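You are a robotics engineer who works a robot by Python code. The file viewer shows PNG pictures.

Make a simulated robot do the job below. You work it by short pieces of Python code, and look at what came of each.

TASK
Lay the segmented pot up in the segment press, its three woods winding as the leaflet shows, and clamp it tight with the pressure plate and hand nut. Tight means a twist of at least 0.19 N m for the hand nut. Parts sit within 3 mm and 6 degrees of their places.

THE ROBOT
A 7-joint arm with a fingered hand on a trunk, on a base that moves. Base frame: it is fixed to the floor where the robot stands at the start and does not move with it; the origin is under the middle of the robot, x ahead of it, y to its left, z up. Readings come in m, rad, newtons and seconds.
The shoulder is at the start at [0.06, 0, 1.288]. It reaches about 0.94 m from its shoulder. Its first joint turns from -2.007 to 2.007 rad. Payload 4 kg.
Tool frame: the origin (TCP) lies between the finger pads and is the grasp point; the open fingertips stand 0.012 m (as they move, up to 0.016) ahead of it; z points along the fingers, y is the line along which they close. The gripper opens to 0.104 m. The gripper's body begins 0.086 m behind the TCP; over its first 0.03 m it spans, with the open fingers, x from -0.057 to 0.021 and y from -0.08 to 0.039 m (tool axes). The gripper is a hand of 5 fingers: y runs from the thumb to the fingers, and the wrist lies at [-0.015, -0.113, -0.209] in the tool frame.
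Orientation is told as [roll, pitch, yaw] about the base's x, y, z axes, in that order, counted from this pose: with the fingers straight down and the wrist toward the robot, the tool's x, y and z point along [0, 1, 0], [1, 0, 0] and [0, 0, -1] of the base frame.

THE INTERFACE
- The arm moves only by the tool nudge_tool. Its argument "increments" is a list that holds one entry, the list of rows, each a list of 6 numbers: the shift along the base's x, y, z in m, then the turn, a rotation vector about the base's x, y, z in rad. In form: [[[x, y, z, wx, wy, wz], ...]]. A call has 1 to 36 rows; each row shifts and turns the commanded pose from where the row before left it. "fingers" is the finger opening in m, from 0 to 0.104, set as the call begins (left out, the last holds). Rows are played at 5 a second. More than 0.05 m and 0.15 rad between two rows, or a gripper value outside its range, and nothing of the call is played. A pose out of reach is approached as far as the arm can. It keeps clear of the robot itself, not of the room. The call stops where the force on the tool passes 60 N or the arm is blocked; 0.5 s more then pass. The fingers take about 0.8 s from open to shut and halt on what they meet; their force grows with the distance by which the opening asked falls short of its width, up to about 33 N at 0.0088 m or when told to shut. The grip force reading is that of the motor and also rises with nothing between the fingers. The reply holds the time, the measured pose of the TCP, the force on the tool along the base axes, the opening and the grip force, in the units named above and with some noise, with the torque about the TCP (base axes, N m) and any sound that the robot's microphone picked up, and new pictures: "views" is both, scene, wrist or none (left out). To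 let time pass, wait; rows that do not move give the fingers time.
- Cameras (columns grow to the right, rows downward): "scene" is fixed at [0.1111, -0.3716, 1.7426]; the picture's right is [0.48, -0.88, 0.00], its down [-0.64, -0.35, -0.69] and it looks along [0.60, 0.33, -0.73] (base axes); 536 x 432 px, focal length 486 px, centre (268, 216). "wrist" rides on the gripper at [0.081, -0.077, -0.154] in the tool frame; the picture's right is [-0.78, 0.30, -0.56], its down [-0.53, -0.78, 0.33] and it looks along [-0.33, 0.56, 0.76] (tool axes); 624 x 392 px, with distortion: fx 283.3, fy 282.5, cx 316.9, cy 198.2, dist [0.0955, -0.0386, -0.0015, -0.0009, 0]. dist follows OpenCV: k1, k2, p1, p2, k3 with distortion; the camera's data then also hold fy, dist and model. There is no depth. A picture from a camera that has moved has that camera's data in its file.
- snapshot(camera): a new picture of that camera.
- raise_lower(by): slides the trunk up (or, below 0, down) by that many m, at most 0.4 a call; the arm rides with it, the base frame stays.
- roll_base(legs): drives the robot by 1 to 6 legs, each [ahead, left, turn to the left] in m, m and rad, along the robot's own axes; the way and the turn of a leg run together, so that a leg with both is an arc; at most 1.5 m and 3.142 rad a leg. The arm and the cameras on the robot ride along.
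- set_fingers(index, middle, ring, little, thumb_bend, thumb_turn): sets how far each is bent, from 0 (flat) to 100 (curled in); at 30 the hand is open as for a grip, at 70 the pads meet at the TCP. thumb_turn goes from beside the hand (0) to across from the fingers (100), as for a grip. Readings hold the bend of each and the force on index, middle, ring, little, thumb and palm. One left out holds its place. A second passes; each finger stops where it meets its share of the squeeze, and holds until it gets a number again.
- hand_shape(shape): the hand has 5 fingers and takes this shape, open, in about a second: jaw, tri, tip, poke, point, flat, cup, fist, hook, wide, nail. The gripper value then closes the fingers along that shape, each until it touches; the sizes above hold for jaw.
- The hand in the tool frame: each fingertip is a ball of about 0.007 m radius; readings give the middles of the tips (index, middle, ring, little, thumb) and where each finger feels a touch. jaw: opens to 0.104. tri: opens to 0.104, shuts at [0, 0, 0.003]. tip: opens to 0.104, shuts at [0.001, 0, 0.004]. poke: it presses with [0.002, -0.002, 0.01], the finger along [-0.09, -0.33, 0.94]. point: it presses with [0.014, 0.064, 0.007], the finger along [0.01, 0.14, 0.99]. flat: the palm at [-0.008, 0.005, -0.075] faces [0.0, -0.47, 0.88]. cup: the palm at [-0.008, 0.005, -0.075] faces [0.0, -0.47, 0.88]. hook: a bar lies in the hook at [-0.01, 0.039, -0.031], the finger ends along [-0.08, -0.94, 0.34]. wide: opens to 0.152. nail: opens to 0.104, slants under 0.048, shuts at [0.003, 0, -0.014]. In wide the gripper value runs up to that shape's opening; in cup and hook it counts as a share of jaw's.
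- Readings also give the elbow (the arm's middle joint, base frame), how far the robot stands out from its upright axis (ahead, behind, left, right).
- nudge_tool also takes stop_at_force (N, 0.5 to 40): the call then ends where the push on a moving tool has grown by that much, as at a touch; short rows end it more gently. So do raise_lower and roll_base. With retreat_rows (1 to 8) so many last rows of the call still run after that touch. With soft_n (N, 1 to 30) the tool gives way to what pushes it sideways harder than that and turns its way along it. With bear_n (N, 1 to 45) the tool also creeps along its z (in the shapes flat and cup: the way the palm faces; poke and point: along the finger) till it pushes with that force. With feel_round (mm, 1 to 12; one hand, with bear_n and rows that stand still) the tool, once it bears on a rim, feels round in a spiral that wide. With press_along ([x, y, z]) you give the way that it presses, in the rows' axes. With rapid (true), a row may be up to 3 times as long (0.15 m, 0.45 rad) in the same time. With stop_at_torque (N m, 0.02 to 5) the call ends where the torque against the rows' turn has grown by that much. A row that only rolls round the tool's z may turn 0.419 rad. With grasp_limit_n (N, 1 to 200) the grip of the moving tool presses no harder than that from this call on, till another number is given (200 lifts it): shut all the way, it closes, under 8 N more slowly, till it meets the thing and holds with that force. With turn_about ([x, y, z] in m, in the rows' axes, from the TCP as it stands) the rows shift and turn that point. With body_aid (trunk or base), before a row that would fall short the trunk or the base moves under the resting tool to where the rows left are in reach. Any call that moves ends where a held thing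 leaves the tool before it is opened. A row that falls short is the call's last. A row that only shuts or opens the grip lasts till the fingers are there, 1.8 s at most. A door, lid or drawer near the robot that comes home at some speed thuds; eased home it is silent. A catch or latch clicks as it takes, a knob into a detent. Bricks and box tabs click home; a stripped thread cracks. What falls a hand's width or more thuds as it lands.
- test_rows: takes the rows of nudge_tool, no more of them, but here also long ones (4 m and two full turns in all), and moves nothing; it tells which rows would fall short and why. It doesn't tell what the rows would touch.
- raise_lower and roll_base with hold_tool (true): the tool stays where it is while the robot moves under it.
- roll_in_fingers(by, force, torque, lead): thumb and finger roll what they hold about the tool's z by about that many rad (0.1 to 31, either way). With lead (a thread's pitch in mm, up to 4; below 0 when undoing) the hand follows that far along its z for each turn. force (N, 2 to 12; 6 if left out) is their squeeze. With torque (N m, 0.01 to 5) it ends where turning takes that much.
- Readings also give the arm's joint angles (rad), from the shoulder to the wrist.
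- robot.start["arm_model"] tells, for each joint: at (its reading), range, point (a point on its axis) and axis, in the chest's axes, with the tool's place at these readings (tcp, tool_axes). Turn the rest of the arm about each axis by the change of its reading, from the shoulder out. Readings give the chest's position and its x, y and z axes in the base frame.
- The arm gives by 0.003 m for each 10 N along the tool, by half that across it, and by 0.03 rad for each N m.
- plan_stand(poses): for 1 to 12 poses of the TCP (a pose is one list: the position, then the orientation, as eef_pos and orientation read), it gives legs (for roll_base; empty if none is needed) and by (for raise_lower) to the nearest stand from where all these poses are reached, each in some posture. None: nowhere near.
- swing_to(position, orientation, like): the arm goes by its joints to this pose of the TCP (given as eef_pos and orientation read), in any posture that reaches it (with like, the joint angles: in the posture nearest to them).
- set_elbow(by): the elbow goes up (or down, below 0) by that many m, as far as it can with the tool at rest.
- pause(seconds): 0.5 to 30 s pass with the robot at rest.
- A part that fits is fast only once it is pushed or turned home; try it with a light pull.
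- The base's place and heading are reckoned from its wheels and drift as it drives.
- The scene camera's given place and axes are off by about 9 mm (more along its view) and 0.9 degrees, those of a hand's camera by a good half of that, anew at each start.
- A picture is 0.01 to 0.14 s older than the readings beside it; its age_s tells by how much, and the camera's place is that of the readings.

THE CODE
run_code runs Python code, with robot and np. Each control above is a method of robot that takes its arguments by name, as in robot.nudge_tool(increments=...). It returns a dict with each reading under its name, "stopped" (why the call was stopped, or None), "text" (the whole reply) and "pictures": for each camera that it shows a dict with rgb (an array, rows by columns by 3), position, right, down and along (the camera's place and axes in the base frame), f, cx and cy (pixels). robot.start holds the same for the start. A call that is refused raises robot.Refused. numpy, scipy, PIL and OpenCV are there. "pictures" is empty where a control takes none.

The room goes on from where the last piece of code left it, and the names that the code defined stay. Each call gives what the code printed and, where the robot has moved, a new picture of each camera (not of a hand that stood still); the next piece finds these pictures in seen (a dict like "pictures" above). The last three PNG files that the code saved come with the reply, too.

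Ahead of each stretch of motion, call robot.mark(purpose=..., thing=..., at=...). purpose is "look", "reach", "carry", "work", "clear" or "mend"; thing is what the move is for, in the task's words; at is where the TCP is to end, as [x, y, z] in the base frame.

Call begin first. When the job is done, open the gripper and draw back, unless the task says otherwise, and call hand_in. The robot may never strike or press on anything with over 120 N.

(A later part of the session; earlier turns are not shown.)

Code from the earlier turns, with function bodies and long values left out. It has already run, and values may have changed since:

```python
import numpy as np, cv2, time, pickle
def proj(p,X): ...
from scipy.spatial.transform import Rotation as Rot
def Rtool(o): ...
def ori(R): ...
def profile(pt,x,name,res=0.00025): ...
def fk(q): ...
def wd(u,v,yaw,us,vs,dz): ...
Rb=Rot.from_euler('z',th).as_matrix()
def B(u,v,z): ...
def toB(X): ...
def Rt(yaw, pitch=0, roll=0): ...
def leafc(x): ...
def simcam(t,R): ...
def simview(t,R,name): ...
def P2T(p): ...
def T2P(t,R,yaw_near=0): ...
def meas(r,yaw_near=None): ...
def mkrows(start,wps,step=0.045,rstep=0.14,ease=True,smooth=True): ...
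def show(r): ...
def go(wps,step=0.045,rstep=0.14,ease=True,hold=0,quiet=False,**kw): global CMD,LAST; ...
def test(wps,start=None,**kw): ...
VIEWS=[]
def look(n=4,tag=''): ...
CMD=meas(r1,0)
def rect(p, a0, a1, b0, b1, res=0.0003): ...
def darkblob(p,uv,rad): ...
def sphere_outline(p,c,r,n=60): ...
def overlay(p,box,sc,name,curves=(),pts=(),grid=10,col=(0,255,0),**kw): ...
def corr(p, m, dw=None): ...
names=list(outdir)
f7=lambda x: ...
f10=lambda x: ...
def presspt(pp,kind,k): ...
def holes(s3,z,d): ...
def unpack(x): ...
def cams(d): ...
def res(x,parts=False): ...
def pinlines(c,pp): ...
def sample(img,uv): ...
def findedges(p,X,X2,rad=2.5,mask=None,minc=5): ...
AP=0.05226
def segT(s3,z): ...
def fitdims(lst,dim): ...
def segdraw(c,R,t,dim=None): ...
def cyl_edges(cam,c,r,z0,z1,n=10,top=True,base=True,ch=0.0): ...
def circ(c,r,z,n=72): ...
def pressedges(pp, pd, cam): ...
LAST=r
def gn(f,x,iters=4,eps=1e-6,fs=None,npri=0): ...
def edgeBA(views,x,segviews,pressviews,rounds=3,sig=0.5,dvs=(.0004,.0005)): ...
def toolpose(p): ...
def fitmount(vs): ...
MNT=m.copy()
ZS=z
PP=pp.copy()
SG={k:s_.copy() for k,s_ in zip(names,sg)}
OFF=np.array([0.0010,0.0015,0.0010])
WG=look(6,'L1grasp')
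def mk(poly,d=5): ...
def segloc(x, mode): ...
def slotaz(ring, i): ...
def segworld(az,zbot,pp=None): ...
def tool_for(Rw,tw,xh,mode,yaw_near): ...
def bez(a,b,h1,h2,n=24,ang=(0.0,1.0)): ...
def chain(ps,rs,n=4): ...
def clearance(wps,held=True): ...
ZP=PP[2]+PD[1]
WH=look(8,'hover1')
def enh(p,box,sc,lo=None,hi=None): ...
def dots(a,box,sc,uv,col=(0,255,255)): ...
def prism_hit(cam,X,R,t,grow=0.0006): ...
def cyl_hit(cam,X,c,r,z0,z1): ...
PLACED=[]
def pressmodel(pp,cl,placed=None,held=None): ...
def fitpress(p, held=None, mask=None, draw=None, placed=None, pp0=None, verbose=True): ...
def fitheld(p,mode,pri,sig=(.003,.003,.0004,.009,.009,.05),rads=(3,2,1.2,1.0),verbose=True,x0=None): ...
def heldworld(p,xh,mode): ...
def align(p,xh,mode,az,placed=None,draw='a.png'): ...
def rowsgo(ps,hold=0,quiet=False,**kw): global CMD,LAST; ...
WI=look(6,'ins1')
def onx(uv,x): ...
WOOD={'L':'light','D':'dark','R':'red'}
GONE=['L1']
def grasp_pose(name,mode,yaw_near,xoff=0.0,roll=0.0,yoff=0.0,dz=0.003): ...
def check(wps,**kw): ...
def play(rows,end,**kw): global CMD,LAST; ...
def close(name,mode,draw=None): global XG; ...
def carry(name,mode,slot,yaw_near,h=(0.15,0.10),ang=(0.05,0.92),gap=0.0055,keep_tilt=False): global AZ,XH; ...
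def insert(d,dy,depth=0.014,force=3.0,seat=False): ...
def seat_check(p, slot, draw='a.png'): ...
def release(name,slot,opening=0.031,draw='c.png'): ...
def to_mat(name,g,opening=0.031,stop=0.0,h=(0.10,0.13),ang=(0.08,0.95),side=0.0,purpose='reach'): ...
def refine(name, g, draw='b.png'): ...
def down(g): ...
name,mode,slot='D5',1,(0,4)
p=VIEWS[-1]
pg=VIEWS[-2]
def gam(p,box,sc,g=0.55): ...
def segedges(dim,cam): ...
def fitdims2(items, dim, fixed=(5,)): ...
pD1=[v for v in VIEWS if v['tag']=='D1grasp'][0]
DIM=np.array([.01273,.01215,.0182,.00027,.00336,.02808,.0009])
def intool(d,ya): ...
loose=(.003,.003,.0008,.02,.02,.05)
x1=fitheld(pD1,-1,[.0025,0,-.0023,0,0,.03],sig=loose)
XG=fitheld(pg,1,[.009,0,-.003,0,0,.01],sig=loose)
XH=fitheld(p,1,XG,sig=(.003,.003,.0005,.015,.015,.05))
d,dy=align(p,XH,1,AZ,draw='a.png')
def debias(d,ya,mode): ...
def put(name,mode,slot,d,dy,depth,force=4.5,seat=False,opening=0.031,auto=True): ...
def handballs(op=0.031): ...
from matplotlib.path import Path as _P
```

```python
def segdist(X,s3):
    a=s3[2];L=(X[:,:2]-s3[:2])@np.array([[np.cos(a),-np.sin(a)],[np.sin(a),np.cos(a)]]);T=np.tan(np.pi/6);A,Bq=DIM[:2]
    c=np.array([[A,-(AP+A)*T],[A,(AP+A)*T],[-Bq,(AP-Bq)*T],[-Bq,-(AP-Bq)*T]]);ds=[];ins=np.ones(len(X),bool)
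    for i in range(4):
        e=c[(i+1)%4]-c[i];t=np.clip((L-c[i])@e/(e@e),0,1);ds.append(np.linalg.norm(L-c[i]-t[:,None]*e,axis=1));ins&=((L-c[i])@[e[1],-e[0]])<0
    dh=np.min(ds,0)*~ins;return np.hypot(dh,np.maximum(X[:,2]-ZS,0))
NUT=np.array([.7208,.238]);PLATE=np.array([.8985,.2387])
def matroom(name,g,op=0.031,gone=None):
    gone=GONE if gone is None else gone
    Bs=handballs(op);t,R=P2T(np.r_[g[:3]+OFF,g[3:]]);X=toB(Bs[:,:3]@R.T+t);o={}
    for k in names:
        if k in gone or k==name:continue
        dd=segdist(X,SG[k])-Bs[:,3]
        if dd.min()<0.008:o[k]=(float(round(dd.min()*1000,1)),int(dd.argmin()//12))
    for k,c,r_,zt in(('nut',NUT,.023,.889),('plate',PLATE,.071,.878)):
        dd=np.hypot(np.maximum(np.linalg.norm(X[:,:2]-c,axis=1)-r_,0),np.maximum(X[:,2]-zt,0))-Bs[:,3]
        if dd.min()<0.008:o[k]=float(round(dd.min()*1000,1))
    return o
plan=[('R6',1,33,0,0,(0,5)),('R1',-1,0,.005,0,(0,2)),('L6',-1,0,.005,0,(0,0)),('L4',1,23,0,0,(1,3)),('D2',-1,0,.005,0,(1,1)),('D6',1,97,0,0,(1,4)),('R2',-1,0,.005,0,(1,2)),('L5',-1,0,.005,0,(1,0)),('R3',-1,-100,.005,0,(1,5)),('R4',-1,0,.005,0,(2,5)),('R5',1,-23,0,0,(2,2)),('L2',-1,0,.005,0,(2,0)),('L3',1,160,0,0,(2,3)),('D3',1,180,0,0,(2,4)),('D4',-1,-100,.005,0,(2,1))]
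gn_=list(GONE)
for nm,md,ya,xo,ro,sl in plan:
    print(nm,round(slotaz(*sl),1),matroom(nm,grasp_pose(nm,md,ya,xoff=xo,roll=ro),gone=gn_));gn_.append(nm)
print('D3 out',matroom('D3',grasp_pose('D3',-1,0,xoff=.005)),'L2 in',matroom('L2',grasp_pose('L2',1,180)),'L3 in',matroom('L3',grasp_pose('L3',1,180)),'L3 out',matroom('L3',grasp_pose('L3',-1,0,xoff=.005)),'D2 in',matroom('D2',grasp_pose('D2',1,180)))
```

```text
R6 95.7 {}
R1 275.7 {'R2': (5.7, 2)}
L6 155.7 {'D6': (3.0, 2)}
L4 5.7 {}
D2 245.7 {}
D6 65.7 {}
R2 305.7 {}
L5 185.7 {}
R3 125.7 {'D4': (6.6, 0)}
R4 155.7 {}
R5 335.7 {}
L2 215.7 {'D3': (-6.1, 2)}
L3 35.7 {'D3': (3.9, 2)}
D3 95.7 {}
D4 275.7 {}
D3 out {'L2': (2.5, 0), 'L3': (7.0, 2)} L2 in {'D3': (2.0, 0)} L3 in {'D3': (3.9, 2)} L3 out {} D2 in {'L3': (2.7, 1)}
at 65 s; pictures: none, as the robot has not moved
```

```python
def close(name,mode,draw=None):
    global XG
    r=rowsgo([CMD],fingers=0.0,grasp_limit_n=8,hold=1);p=look(5,name+'grasp');p['gone']=list(GONE)+[name];GONE.append(name)
    t,R=P2T(np.r_[(meas(r)[:3]+CMD[:3]+[0,0,.001])/2+OFF*[1,1,0],meas(r)[3:]]);Rw,tw=segT(SG[name],ZS)
    Rn=segloc(np.zeros(6),mode)[0];pri=np.r_[R.T@(tw-t),Rot.from_matrix(R.T@Rw@Rn.T).as_rotvec()]
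    print('expected',pri[:3]*1000,np.degrees(pri[3:]));pri[1]=pri[1]*0.3
    XG=fitheld(p,mode,pri,sig=(.003,.003,.001,.015,.015,.05),rads=(4,3,2,1.2,1.0))
    if draw:overlay(p,(245,180,375,295),5,draw,pts=p['hpts'],gamma=.7,grid=0)
    assert 0.017<r['gripper_width']<0.027
    return r
def carry(name,mode,slot,yaw_near,h=(0.15,0.10),ang=(0.05,0.92),gap=0.0055,keep_tilt=False):
    global AZ,XH
    AZ=slotaz(*slot);x0=XG.copy()
    tg=tool_for(*segworld(AZ,ZP+gap),x0,mode,yaw_near)
    if not keep_tilt:
        x0[3:5]=0;tg=tool_for(*segworld(AZ,ZP+gap),x0,mode,yaw_near)
    tg[:3]-=OFF+[0,0.0005,0]
    wp=[CMD+[0,0,.022,0,0,0]];pre=tg+[0,0,0.012,0,0,0];wp+=bez(wp[0],pre,h[0],h[1],ang=ang)
    cl=clearance(wp);assert cl.min()>2,cl
    rows,_=mkrows(CMD,wp);rows+=[[0,0,-0.008,0,0,0],[0,0,-0.004,0,0,0]]
    t=robot.test_rows(increments=[rows])['text']
    if not t.startswith('every row is in reach'): print(t);raise RuntimeError('reach')
    robot.mark(purpose='carry',thing='%s segment, ring %d'%(WOOD[name[0]],slot[0]+1),at=[float(x) for x in B(tg[0],tg[1],tg[2]-0.022)])
    r=play(rows,tg);p=look(8,name+'hover')
    XH=fitheld(p,mode,XG,sig=(.003,.003,.0005,.012,.012,.05));return align(p,XH,mode,AZ)
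HB=handballs(0.026)
name,mode,slot='R6',1,(0,5)
g=grasp_pose(name,mode,33,xoff=0.002)
r=to_mat(name,g,opening=None)
r=close(name,mode,'b.png')
d,dy=carry(name,mode,slot,95)
```

```text
t 70.1 stop: None | pose [ 0.6454  0.0483  0.8808 33.4122 -0.      0.2292] | F [-0.1, -1.1, 0.1] T [0.03, 0.0, 0.0] | w 0.0299 gf 0.2 ff [0.0, 0.0, 0.0, 0.0, 0.1, 0.1] | q [1.204, 1.042, 0.764, 1.848, -0.023, 0.272, -1.367]
    ["joints allow a turn about the tool's z of: [6.283, -2.793]"]
t 71.3 stop: None | pose [ 0.6454  0.0483  0.8807 33.4122 -0.      0.2292] | F [0.4, 0.1, -0.3] T [-0.01, -0.01, -0.01] | w 0.0203 gf 7.4 ff [3.8, 3.8, 0.1, 0.0, 7.8, 0.1] | q [1.203, 1.042, 0.764, 1.848, -0.023, 0.272, -1.367]
    ['mean force: [0.14, -0.05, 0.01]', 'touch: [[0.0095, 0.0124, 0.0036], [-0.0083, 0.0118, 0.0044], -, -, [-0.001, -0.0136, 0.0022]]', "joints allow a turn about the tool's z of: [6.283, -2.793]"]
expected [ 1.2146  0.7865 -3.4898] [ 0.0003 -0.2292 -0.1302]
held [ 1.6558 -0.5928 -5.2355] [ 0.0671 -0.204   2.0561] sd [0.1528 0.1917 0.3273] n 87 med 0.11 in 0.98
t 75.9 stop: None | pose [ 0.6701  0.7114  0.9564 97.5261  0.2292  0.1146] | F [0.5, 0.5, -0.3] T [-0.03, -0.01, 0.01] | w 0.0195 gf 7.2 ff [3.0, 3.9, 0.0, 0.0, 7.1, 0.0] | q [-0.347, 1.201, 0.773, 1.009, -0.183, 0.745, -1.03]
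    ['touch: [[0.0093, 0.012, 0.0042], [-0.0101, 0.0121, 0.0037], -, -, [-0.0003, -0.0131, 0.003]]', "joints allow a turn about the tool's z of: [2.618, -0.698]"]
held [ 1.322  -0.6635 -5.5774] [ 0.627  -0.3915  0.6776] sd [0.1344 0.1634 0.2798] n 86 med 0.10 in 0.95
press [ 0.1029 -0.7698  0.816 ] [-0.0397  0.0555 -0.021 ] sd [0.0453 0.0336 0.1433] n 323 med 0.22 in 0.80
need du,dv,dz mm [ 2.1024 -0.6064 -2.768 ] dyaw -1.26 tilt [0.281  0.3808]
at 76 s; pictures: scene, wrist, b.png, a.png
```

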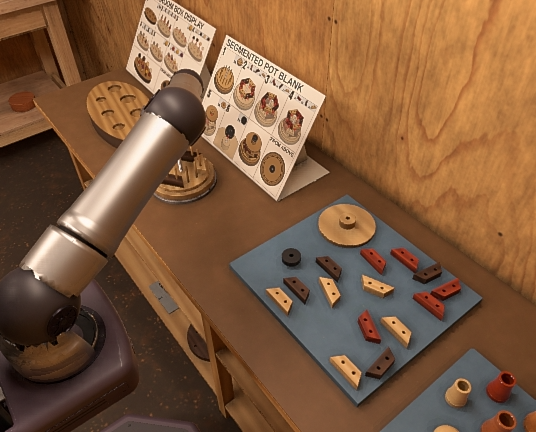

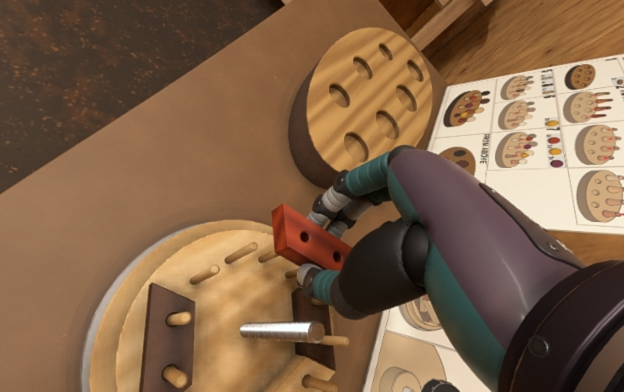

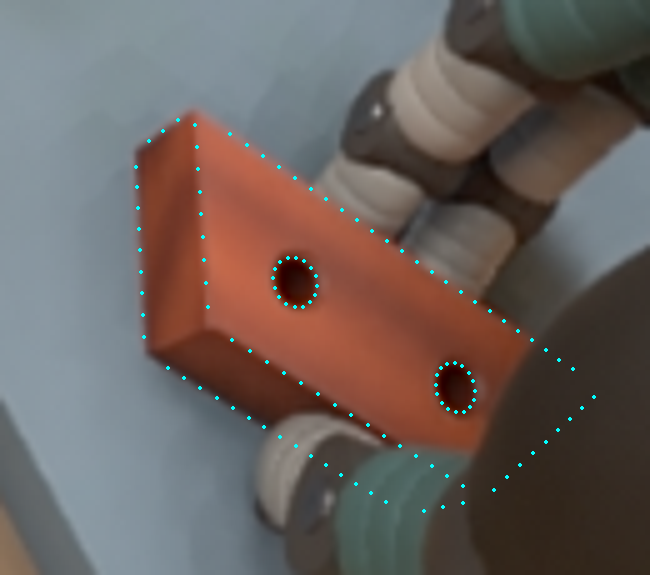

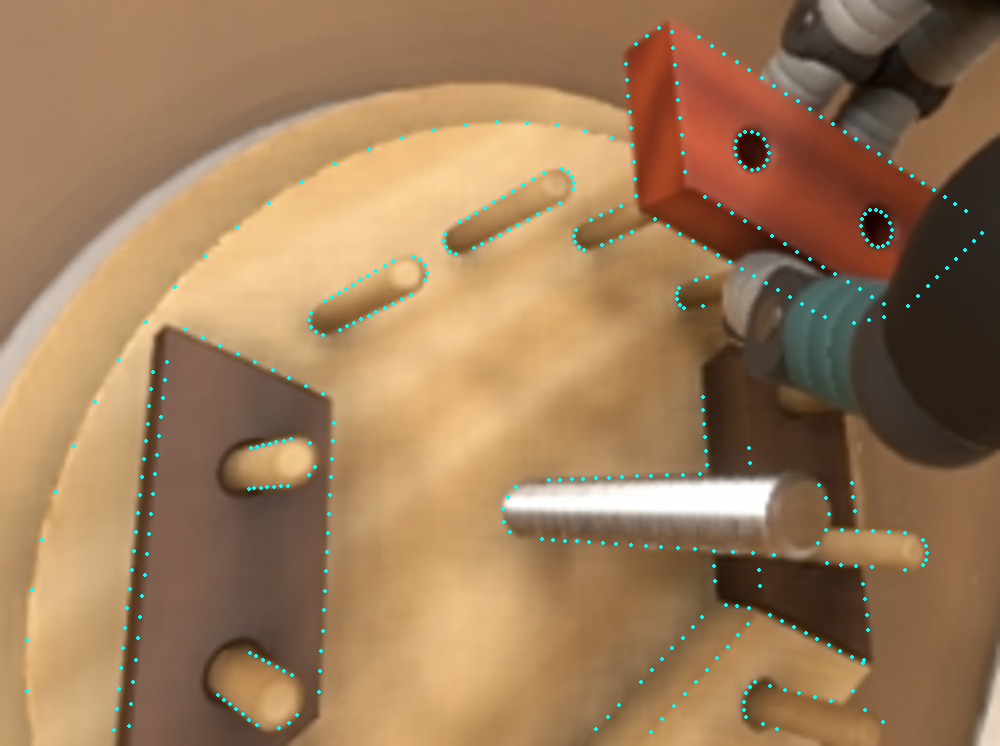

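```python
for v in VIEWS[5:]:
    a=T2P(*toolpose(v),v['cmd'][3]);b=T2P(v['eef'],Rtool(v['ori']),v['cmd'][3])
    e=(a-v['cmd'])[:3]*1e3
    print('%-9s'%v['tag'],v['cmd'][:4],'read-cmd',((b-v['cmd'])[:3]*1e3).round(1),'cam-cmd',e.round(1),'true-cmd',(e-v['pfit'][:3]*1e3).round(1) if 'pfit' in v else '')
```

```text
L1grasp   [ 0.6479  0.2927  0.8807 96.8839] read-cmd [-1.1  0.1  2.2] cam-cmd [0.6 0.1 1.6] true-cmd 
hover1    [  0.7232   0.6367   0.9608 -22.4638] read-cmd [0.4 0.2 2. ] cam-cmd [ 1.6 -0.4  2.4] true-cmd [1.9 2.  1.6]
ins1      [  0.723    0.6361   0.9404 -23.1343] read-cmd [1.2 0.1 3. ] cam-cmd [2.3 1.7 2.4] true-cmd [2.2 2.2 2.2]
rel1      [  0.723    0.6361   0.9404 -23.1343] read-cmd [1.2 0.  3.2] cam-cmd [2.3 1.7 2.6] true-cmd [2.2 2.2 2.5]
D1grasp   [0.7754 0.2631 0.8807 0.2006] read-cmd [-0.3 -1.   1.3] cam-cmd [ 0.7 -0.7  2.5] true-cmd 
D1hover   [ 0.634   0.6252  0.9602 37.7449] read-cmd [ 1.5 -0.2  1.7] cam-cmd [1.4 1.5 1.7] true-cmd [2.5 2.1 1.2]
ins       [ 0.6331  0.6233  0.9534 36.3343] read-cmd [0. 0. 0.] cam-cmd [ 1.4  2.2 -0.1] true-cmd [ 1.1  3.  -0.5]
ins       [ 0.634   0.6242  0.9236 36.3343] read-cmd [0. 0. 0.] cam-cmd [0.8 1.6 0.5] true-cmd [ 0.2  2.4 -0.2]
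D1rel     [ 0.634   0.6242  0.9236 36.3343] read-cmd [-1.9 -0.8  0.5] cam-cmd [ 0.2 -0.4  1.8] true-cmd [-0.4  0.9  0.6]
D5pre     [ 0.8226 -0.0515  0.9087 14.2149] read-cmd [0.4 0.9 3.1] cam-cmd [1.4 2.3 1.1] true-cmd 
D5grasp   [ 0.8194 -0.052   0.8814 14.3327] read-cmd [-1.3 -0.5 -0.8] cam-cmd [-0.9  0.2 -0.6] true-cmd 
D5hover   [ 0.7243  0.681   0.9586 36.502 ] read-cmd [-2.5 -0.1 -0.1] cam-cmd [-1.3 -0.5 -0.8] true-cmd [-1.5  1.3 -0.9]
D5ins     [ 0.7264  0.6817  0.9417 37.7041] read-cmd [ 0.2 -0.2 -0.2] cam-cmd [-0.4  1.  -0.6] true-cmd [-0.5  2.1 -1.2]
D5rel     [ 0.7264  0.6817  0.9417 37.7041] read-cmd [ 0.6  0.1 -0.2] cam-cmd [ 0.1  1.4 -0.7] true-cmd [-0.1  2.4 -1.6]
R6grasp   [ 0.6476  0.0478  0.8807 33.5423] read-cmd [-2.2  0.5  0. ] cam-cmd [-1.1  1.  -0.1] true-cmd 
R6hover   [ 0.6714  0.7102  0.958  97.7445] read-cmd [-1.3  1.2 -1.6] cam-cmd [-1.4  2.  -1.3] true-cmd [-1.5  2.8 -2.1]
at 76 s; pictures: none, as the robot has not moved
```

```python
OFF=np.array([-0.0010,0.0012,-0.0010])
r=put(name,mode,slot,d,dy,0.0125)
```

```text
t 79.1 stop: None | pose [ 0.6716  0.7108  0.9421 96.6094  0.1719  0.1146] | F [1.2, 3.4, -1.4] T [0.04, -0.04, -0.04] | w 0.0198 gf 8.0 ff [4.2, 4.8, 0.0, 0.0, 6.0, 0.1] | q [-0.346, 1.223, 0.763, 1.012, -0.185, 0.716, -1.03]
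    ['mean force: [-0.32, 0.74, -0.3]', 'touch: [[0.0091, 0.0129, 0.0043], [-0.0078, 0.0118, 0.0039], -, -, [0.0, -0.0119, 0.0025]]', "joints allow a turn about the tool's z of: [2.618, -0.698]"]
held [ 1.5554 -0.3161 -5.5273] [ 0.4839 -0.9582  1.2689] sd [0.1451 0.1772 0.299 ] n 88 med 0.13 in 0.98
press [ 0.4788 -0.9793  0.533 ] [0.0529 0.07   0.0662] sd [0.0437 0.0331 0.1432] n 259 med 0.21 in 0.81
need du,dv,dz mm [-0.4789  0.2337 12.2517] dyaw 0.31 tilt [0.2383 0.8693]
   resid tool [ 0.4494  0.2863 12.2517] F tool [ 0.5225  0.614  -0.3   ]
t 80.4 stop: None | pose [ 0.6732  0.7088  0.9426 96.6094  0.0573  0.2292] | F [1.5, 1.2, 0.1] T [-0.08, 0.05, 0.01] | w 0.0297 gf 0.0 ff [0.0, 0.1, 0.0, 0.1, 1.6, 0.1] | q [-0.347, 1.222, 0.763, 1.011, -0.185, 0.719, -1.028]
    ['mean force: [0.86, 1.5, 0.1]', 'touch: [-, -, -, -, [0.0026, -0.0453, -0.0432]]', "joints allow a turn about the tool's z of: [2.618, -0.698]"]
at 80 s; pictures: scene, wrist, b.png, c.png
```

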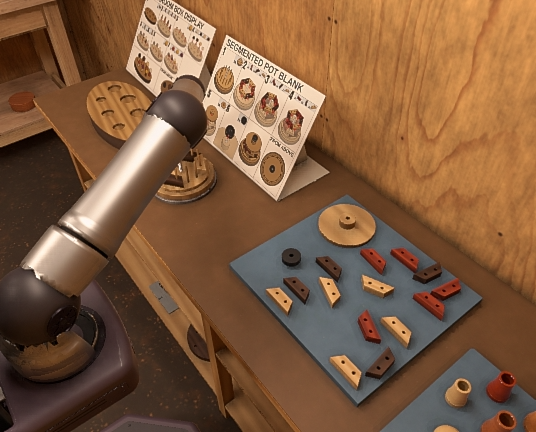

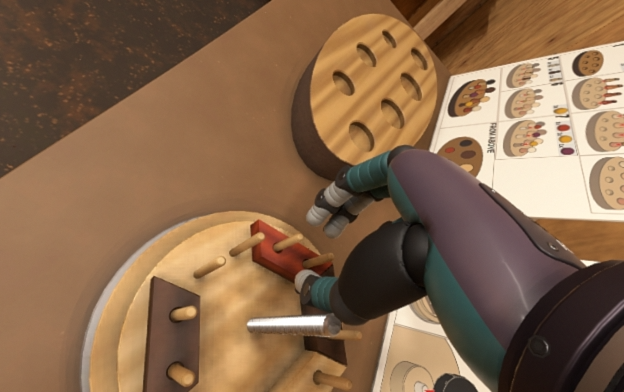

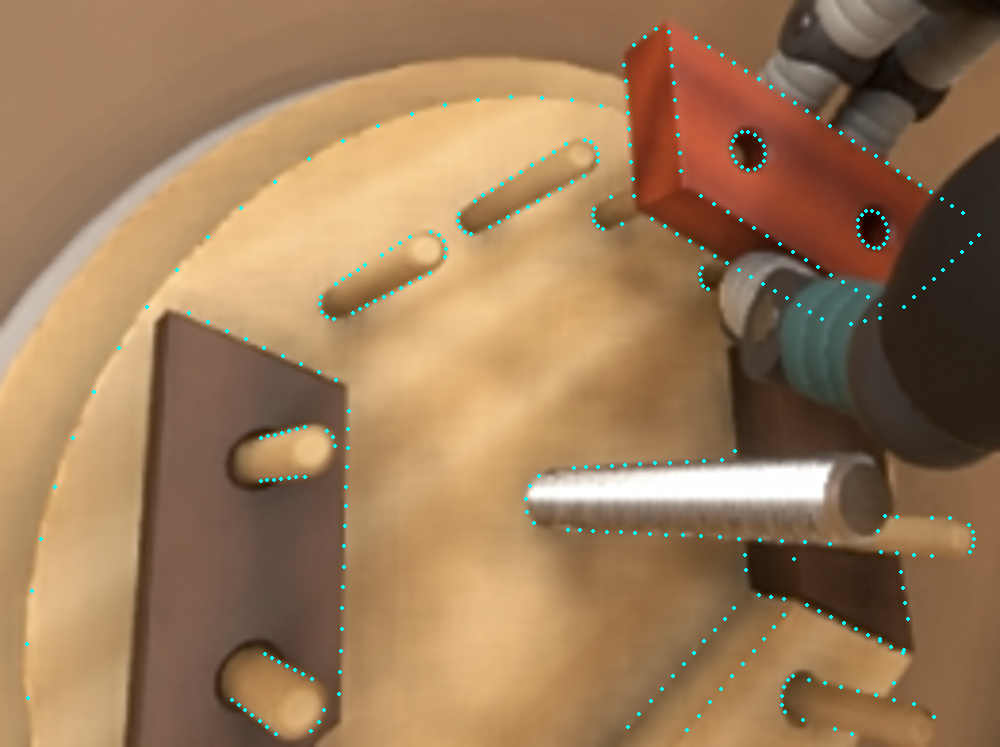

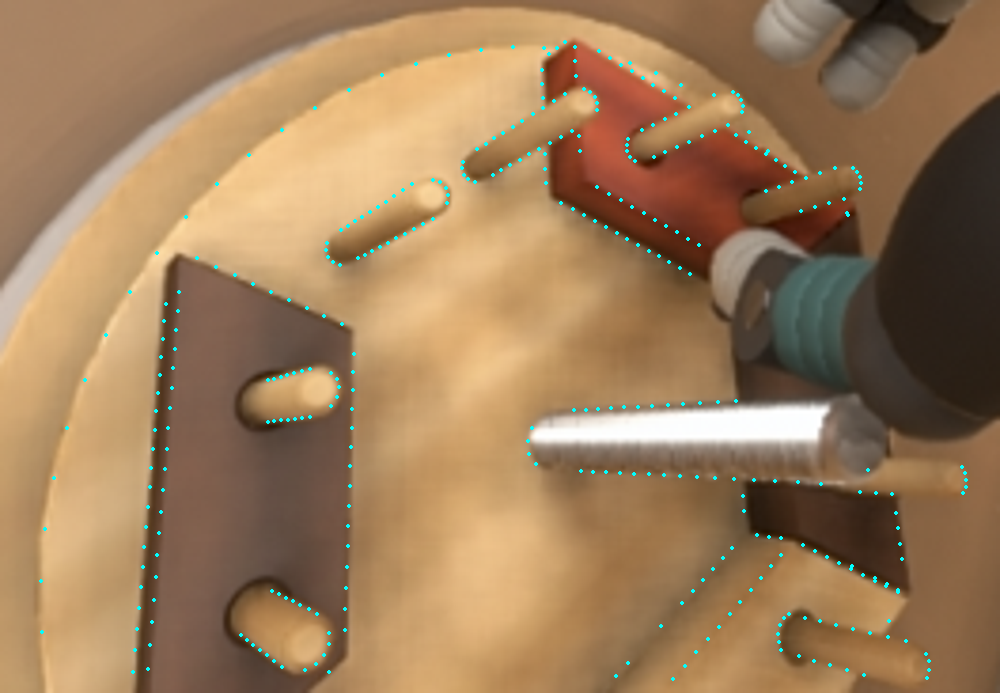

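```python
def release(name,slot,opening=0.031,draw='c.png'):
    a=np.radians(CMD[3]);ex=np.array([-np.sin(a),np.cos(a),0,0,0,0]);ey=np.array([np.cos(a),np.sin(a),0,0,0,0])
    e=CMD+(ey*0.0015 if mode>0 else -ex*0.0012-ey*0.0008)
    robot.mark(purpose='clear',thing='%s segment, ring %d'%(WOOD[name[0]],slot[0]+1),at=[float(x) for x in B(*e[:3])])
    r=rowsgo([CMD,e],fingers=opening);p=look(5,name+'rel');PLACED.append(slot);seat_check(p,slot,draw);return r
name,mode,slot='R1',-1,(0,2)
g=grasp_pose(name,mode,0,xoff=0.005,dz=0.0025)
r=to_mat(name,g,opening=None)
r=close(name,mode,'b.png')
d,dy=carry(name,mode,slot,95,gap=0.006)
```

```text
Traceback (most recent call last):
  File "code50", line 9, in <module>
    r=to_mat(name,g,opening=None)
  File "code37", line 10, in to_mat
    assert cl.min()>2,cl
           ^^^^^^^^^^
AssertionError: [  0  13  14  28  54  78 101 130 164 200 238 276 314 350 385 415 437 456 471 484 491 492]
at 80 s; pictures: none, as the robot has not moved
```

```python
def rowposes(start,rows,sub=4):
    t,R=P2T(start);o=[];ya=start[3]
    for rw in rows:
        for k in range(sub):
            t=t+np.array(rw[:3])/sub;R=Rot.from_rotvec(np.array(rw[3:])/sub).as_matrix()@R;p=T2P(t,R,ya);ya=p[3];o.append(p)
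    return o
def to_mat(name,g,opening=None,stop=0.0,h=(0.08,0.12),ang=(0.05,0.93),purpose='reach',thing=None,dry=False):
    first=CMD+[0,0,0.014,0,0,0]
    pre=g+[0,0,max(stop,0.028),0,0,0]
    for zu in np.arange(0.02,0.08,0.008):
        up=first.copy();up[2]=max(first[2]+0.005,ZP+zu)
        wp=[up]+bez(up,pre,h[0],h[1],ang=ang)
        rows=mkrows(CMD,[first])[0]+mkrows(first,wp)[0]
        ps=[p for p in rowposes(CMD,rows) if np.linalg.norm((p-CMD)[:2])>0.002 or abs(p[3]-CMD[3])>1]
        if clearance(ps,False).min()>=7:break
    else: raise RuntimeError('clearance')
    if not stop:
        for dz in(0.012,0.009,0.005,0.002): rows.append([0,0,-dz,0,0,0])
    t=robot.test_rows(increments=[rows])['text']
    if dry: print(t);return
    if not t.startswith('every row is in reach'): print(t);raise RuntimeError('reach')
    robot.mark(purpose=purpose,thing=thing or WOOD[name[0]]+' segment',at=[float(x) for x in B(*g[:3])])
    return play(rows,pre if stop else g,**({} if opening is None else dict(fingers=opening)))
def carry(name,mode,slot,yaw_near,h=(0.14,0.06),ang=(0.05,0.92),gap=0.006,keep_tilt=False,dry=False):
    global AZ,XH
    AZ=slotaz(*slot);x0=XG.copy()
    if not keep_tilt: x0[3:5]=0
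    tg=tool_for(*segworld(AZ,ZP+gap),x0,mode,yaw_near)
    tg[:3]-=OFF+[0,0.0005,0];pre=tg+[0,0,0.012,0,0,0]
    for dh in np.arange(0,0.12,0.015):
        wp=[CMD+[0,0,.022,0,0,0]];wp+=bez(wp[0],pre,h[0]+dh*0.5,h[1]+dh,ang=ang)
        rows,_=mkrows(CMD,wp)
        ps=[p for p in rowposes(CMD,rows) if np.linalg.norm((p-tg)[:2])>0.003 or abs(p[3]-tg[3])>1.5]
        if clearance(ps).min()>=10:break
    else: raise RuntimeError('clearance')
    rows+=[[0,0,-0.008,0,0,0],[0,0,-0.004,0,0,0]]
    t=robot.test_rows(increments=[rows])['text']
    if dry: print(t);return
    if not t.startswith('every row is in reach'): print(t);raise RuntimeError('reach')
    robot.mark(purpose='carry',thing='%s segment, ring %d'%(WOOD[name[0]],slot[0]+1),at=[float(x) for x in B(tg[0],tg[1],tg[2]-0.022)])
    r=play(rows,tg);p=look(8,name+'hover')
    XH=fitheld(p,mode,XG,sig=(.003,.003,.0005,.012,.012,.05));return align(p,XH,mode,AZ)
r=to_mat(name,g)
r=close(name,mode,'b.png')
d,dy=carry(name,mode,slot,95)
```

```text
t 85.5 stop: None | pose [ 0.872   0.1089  0.8841 -5.0906  0.1146  0.    ] | F [0.5, -0.2, -0.2] T [0.0, -0.03, 0.01] | w 0.0312 gf 0.1 ff [0.0, 0.0, 0.0, 0.0, 0.1, 0.0] | q [0.246, 1.047, 0.091, 1.335, 0.094, 0.119, -0.239]
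    ["joints allow a turn about the tool's z of: [1.92, -1.571]"]
t 86.8 stop: None | pose [ 0.8718  0.1103  0.8822 -5.0906  0.1146  0.    ] | F [-0.3, 0.4, 0.2] T [0.0, -0.03, 0.0] | w 0.0211 gf 8.0 ff [4.0, 3.2, 0.0, 0.0, 7.1, 0.1] | q [0.244, 1.049, 0.091, 1.333, 0.094, 0.117, -0.237]
    ['mean force: [0.22, 0.13, 0.26]', 'touch: [[0.0079, 0.0109, 0.0034], [-0.0092, 0.0118, 0.0037], -, -, [0.0006, -0.0141, 0.0031]]', "joints allow a turn about the tool's z of: [1.92, -1.571]"]
expected [ 5.6329  0.4028 -1.4938] [ 0.1146  0.0002 -0.2124]
held [ 5.2702 -0.6621 -2.4522] [ 0.8961 -0.4853 -0.6281] sd [0.2025 0.2375 0.4337] n 75 med 0.09 in 0.97
t 91.7 stop: None | pose [ 0.6855  0.605   0.9629 94.7759 -0.      0.1719] | F [-0.2, 0.4, -0.7] T [0.03, 0.02, 0.0] | w 0.021 gf 8.2 ff [3.3, 3.9, 0.0, 0.0, 7.2, 0.1] | q [-0.073, 1.108, 0.843, 1.276, -0.204, 0.688, -1.084]
    ['touch: [[0.0085, 0.0113, 0.0044], [-0.0091, 0.0116, 0.0035], -, -, [-0.0005, -0.014, 0.0025]]', "joints allow a turn about the tool's z of: [3.316, -1.222]"]
held [ 5.4832 -0.6145 -2.3788] [ 1.1733 -1.0728 -2.2695] sd [0.168  0.1856 0.3431] n 75 med 0.09 in 0.96
press [-0.9067 -1.1692  0.883 ] [0.0793 0.0132 0.0067] sd [0.0514 0.1182 0.2126] n 326 med 0.27 in 0.79
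need du,dv,dz mm [-0.0716  0.4744 -6.0583] dyaw -1.47 tilt [1.1842 0.9458]
at 92 s; pictures: scene, wrist, b.png, a.png
```

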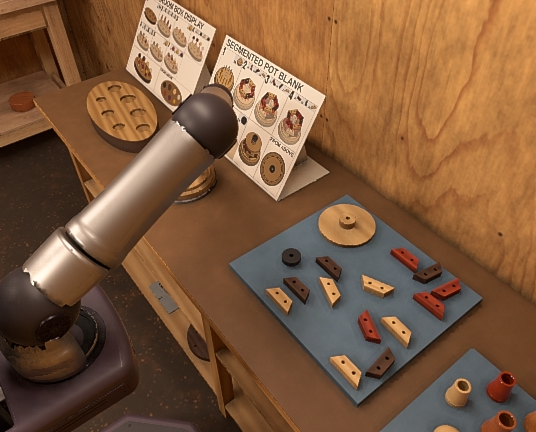

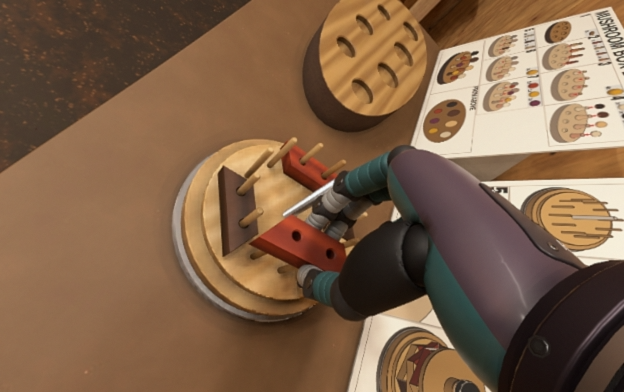

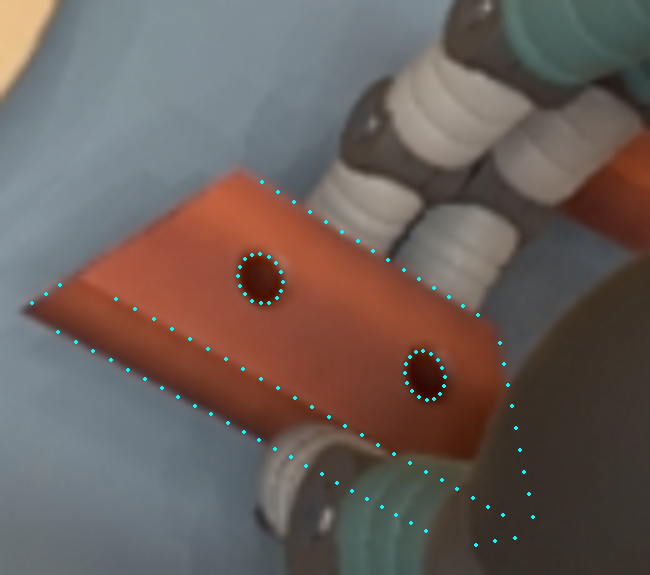

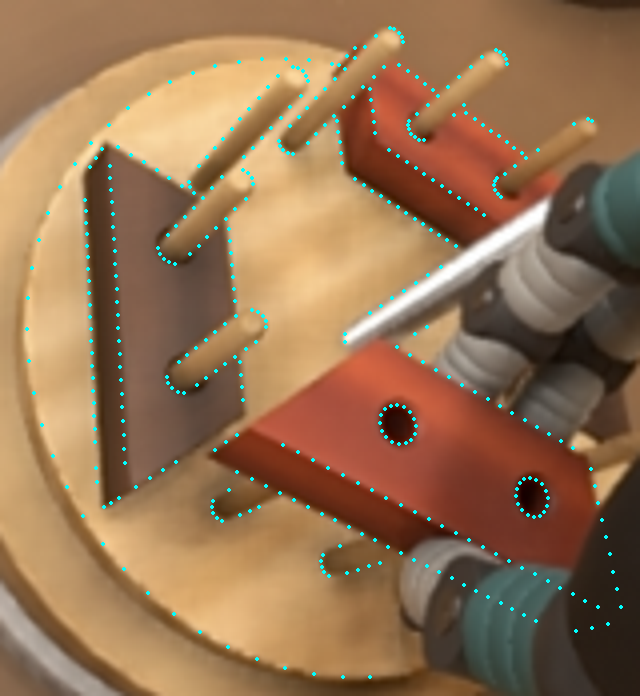

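```python
r=put(name,mode,slot,d,dy,0.033)
```

```text
t 95.3 stop: None | pose [ 0.6855  0.6076  0.9246 93.7446 -0.1146  0.2292] | F [-0.4, 1.0, 0.7] T [0.0, -0.01, 0.01] | w 0.0215 gf 8.2 ff [4.4, 3.9, 0.0, 0.0, 7.2, 0.0] | q [-0.086, 1.176, 0.817, 1.272, -0.218, 0.623, -1.098]
    ['mean force: [0.06, 0.97, 0.36]', 'touch: [[0.0092, 0.0107, 0.0038], [-0.0081, 0.0121, 0.004], -, -, [-0.0005, -0.0137, 0.0032]]', "joints allow a turn about the tool's z of: [3.316, -1.222]"]
held [ 5.7006 -0.8303 -2.8485] [ 0.6581 -2.1205 -0.9684] sd [0.1851 0.222  0.3897] n 72 med 0.17 in 0.88
press [-0.4189 -1.3224  1.2699] [ 0.0466 -0.0204  0.0386] sd [0.0462 0.1086 0.1625] n 300 med 0.26 in 0.76
need du,dv,dz mm [-1.0269 -0.3208 32.6201] dyaw 0.78 tilt [0.7265 1.8582]
   resid tool [ 1.0449 -0.2559 32.6201] F tool [0.2739 0.9325 0.36  ]
t 97.0 stop: None | pose [ 0.6877  0.6053  0.9248 93.7446 -0.1146  0.2292] | F [-0.3, -1.2, 0.3] T [0.01, -0.01, -0.02] | w 0.0317 gf 0.1 ff [0.1, 0.0, 0.1, 0.0, 0.0, 0.1] | q [-0.086, 1.178, 0.817, 1.269, -0.218, 0.625, -1.1]
    ["joints allow a turn about the tool's z of: [3.316, -1.222]"]
at 97 s; pictures: scene, wrist, b.png, c.png
```

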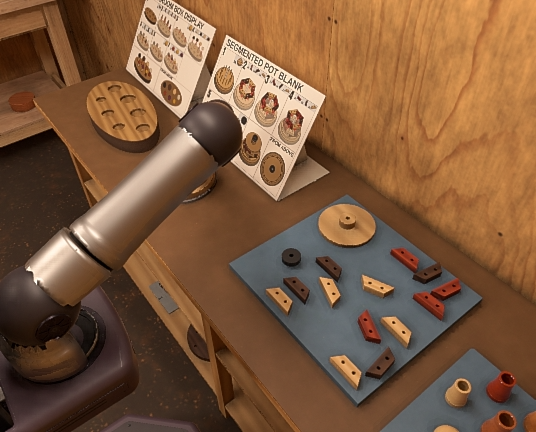

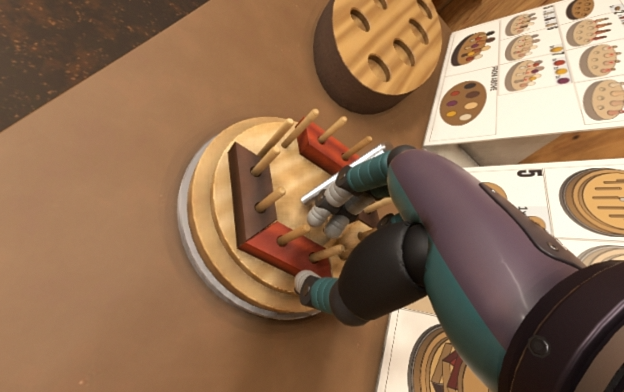

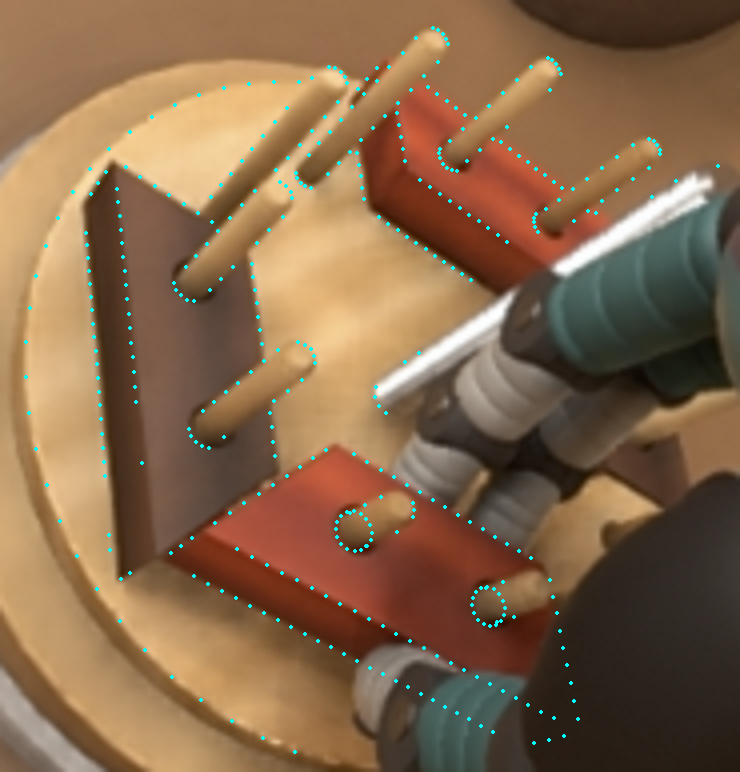

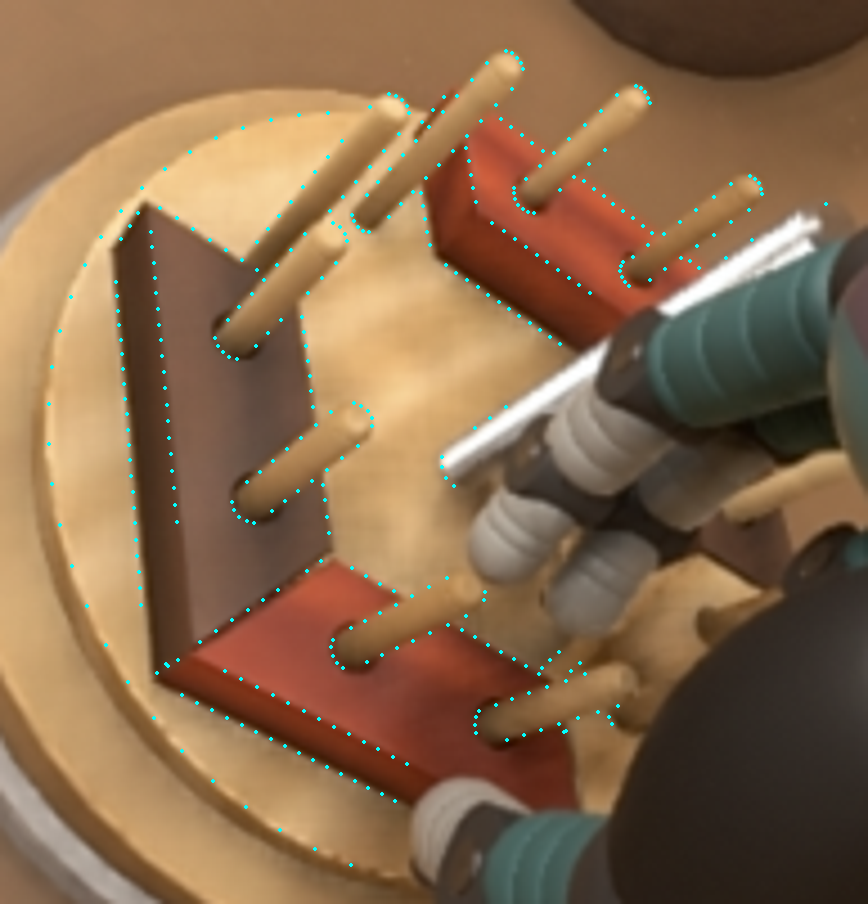

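```python
name,mode,slot='L6',-1,(0,0)
g=grasp_pose(name,mode,0,xoff=0.0045,dz=0.003,yoff=0.0005)
r=to_mat(name,g)
r=close(name,mode,'b.png')
d,dy=carry(name,mode,slot,-25)
```

```text
t 102.7 stop: None | pose [ 0.6315 -0.0461  0.8828  0.1806 -0.      0.2865] | F [0.8, -1.7, 0.3] T [0.02, 0.0, 0.0] | w 0.0321 gf 0.2 ff [0.1, 0.0, 0.1, 0.0, 0.1, 0.0] | q [1.26, 0.963, 0.653, 1.883, 0.003, 0.009, -0.974]
    ["joints allow a turn about the tool's z of: [6.283, -3.142]"]
t 103.9 stop: None | pose [ 0.6314 -0.046   0.8827  0.1806 -0.      0.2865] | F [-0.4, -1.6, -0.5] T [0.03, 0.0, -0.01] | w 0.0217 gf 8.3 ff [3.1, 3.7, 0.1, 0.0, 6.5, 0.0] | q [1.26, 0.963, 0.653, 1.883, 0.003, 0.009, -0.974]
    ['mean force: [-0.02, 0.13, 0.09]', 'touch: [[0.0095, 0.0108, 0.0037], [-0.0082, 0.0104, 0.0041], -, -, [0.0002, -0.0145, 0.0037]]', "joints allow a turn about the tool's z of: [6.283, -3.142]"]
expected [ 4.5507  1.5586 -1.4719] [ 0.     -0.2865 -0.0057]
held [ 5.8888 -0.7764 -3.3058] [ 1.3208 -0.1599  0.9674] sd [0.1854 0.2275 0.4124] n 85 med 0.12 in 0.99
t 109.6 stop: None | pose [  0.6269   0.6745   0.9625 -23.2534   0.       0.0573] | F [-0.3, -0.2, 0.0] T [0.01, 0.01, 0.01] | w 0.0213 gf 7.7 ff [3.3, 3.9, 0.0, 0.1, 7.2, 0.0] | q [-1.421, 1.07, -0.696, 1.23, -0.054, 0.874, 1.494]
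    ['touch: [[0.0083, 0.0111, 0.0035], [-0.0072, 0.0109, 0.0037], -, -, [0.0, -0.0141, 0.0026]]', "joints allow a turn about the tool's z of: [1.222, -3.491]"]
held [ 5.5536 -0.8717 -3.4389] [ 1.0646 -0.3395  0.9725] sd [0.1656 0.2065 0.3612] n 80 med 0.17 in 0.88
press [ 0.7571 -0.6808 -0.0829] [-0.0355 -0.2207 -0.0379] sd [0.1008 0.0967 0.2186] n 353 med 0.38 in 0.65
need du,dv,dz mm [-0.7309 -0.7042 -6.7064] dyaw -0.07 tilt [-0.2984 -1.2324]
at 110 s; pictures: scene, wrist, b.png, a.png
```

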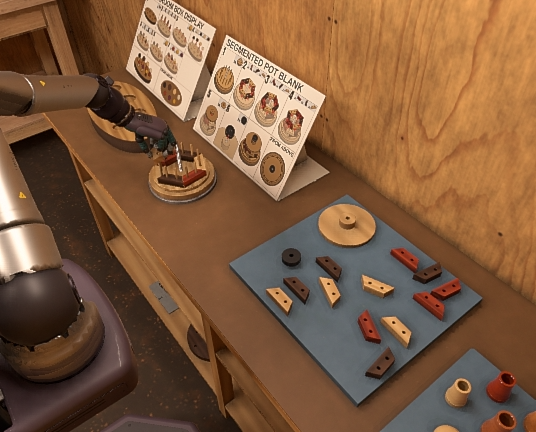

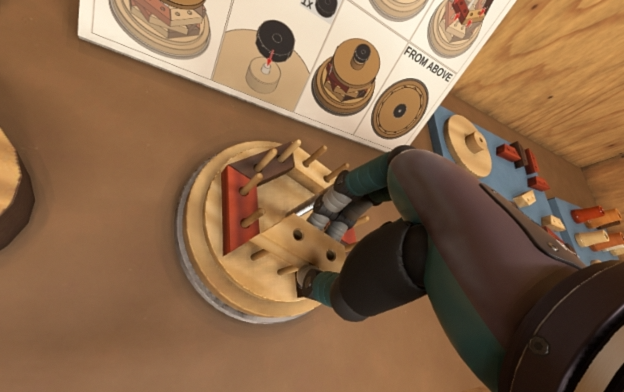

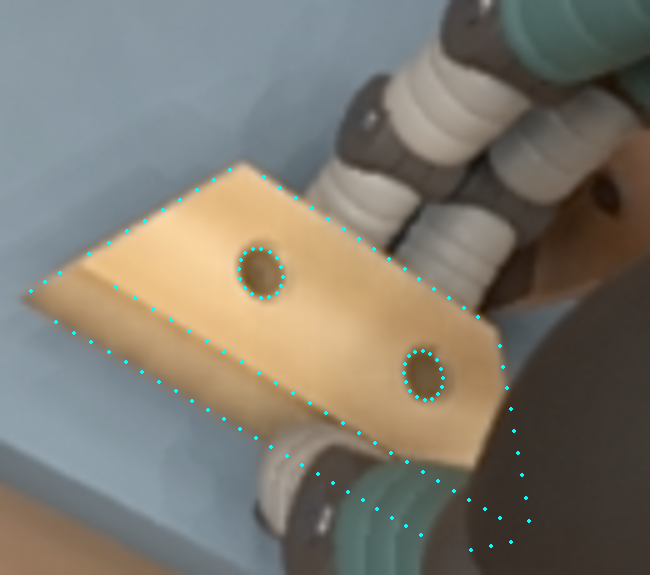

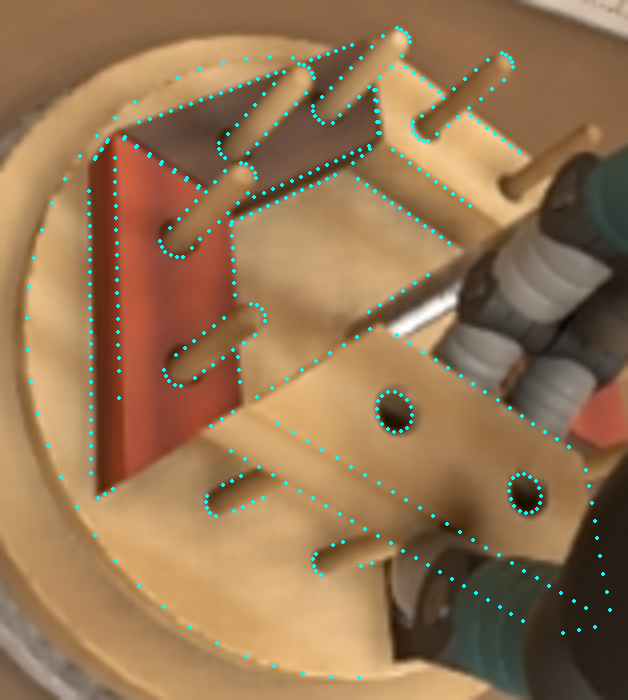

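```python
pv=[v for v in VIEWS if 'pfit' in v and 'hover' in v['tag']]
print([v['tag'] for v in pv])
q=[v for v in pv if v['tag']=='D1hover'][0];c=corr(q,MNT)
# outer rim of the second disc: try heights, look at edge strength
for q in (pv[0],pv[1],pv[3]):
    c=corr(q,MNT);img=cv2.GaussianBlur(q['rgb'].astype(np.float32),(0,0),0.6);gx=cv2.Sobel(img,cv2.CV_32F,1,0)/8;gy=cv2.Sobel(img,cv2.CV_32F,0,1)/8;gm=np.sqrt((gx**2+gy**2).sum(2))
    q['gm']=gm
best=[]
for r_ in np.arange(.082,.1,.00025):
    for dz in np.arange(-.035,-.002,.0005):
        sc_=[]
        for q in (pv[0],pv[1],pv[3]):
            c=corr(q,MNT);x=q['pfit'];P,_=circ(PP[:2]+x[:2],r_,PP[2]+x[2]+dz,60);uv=proj(c,P@Rb.T);ii=np.round(uv).astype(int)
            ok=(ii[:,0]>2)&(ii[:,0]<300)&(ii[:,1]>2)&(ii[:,1]<388);sc_.append(np.sqrt(cv2.remap(q['gm'],uv[ok,:1].astype(np.float32),uv[ok,1:].astype(np.float32),cv2.INTER_LINEAR)).mean())
        best.append((np.mean(sc_),r_,dz))
best.sort(reverse=True);o_=[]
for b_ in best:
    if all(abs(b_[1]-e[1])>.0015 or abs(b_[2]-e[2])>.005 for e in o_):o_.append(b_)
    if len(o_)>5:break
print(np.array(o_))
```

```text
['hover1', 'D1hover', 'D5hover', 'R6hover', 'R1hover', 'L6hover']
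[[ 5.0564  0.0898 -0.0105]
 [ 4.7481  0.094  -0.024 ]
 [ 4.5688  0.0943 -0.029 ]
 [ 4.4449  0.0948 -0.034 ]
 [ 4.3673  0.0935 -0.019 ]
 [ 4.0958  0.0913 -0.0145]]
at 110 s; pictures: none, as the robot has not moved
```

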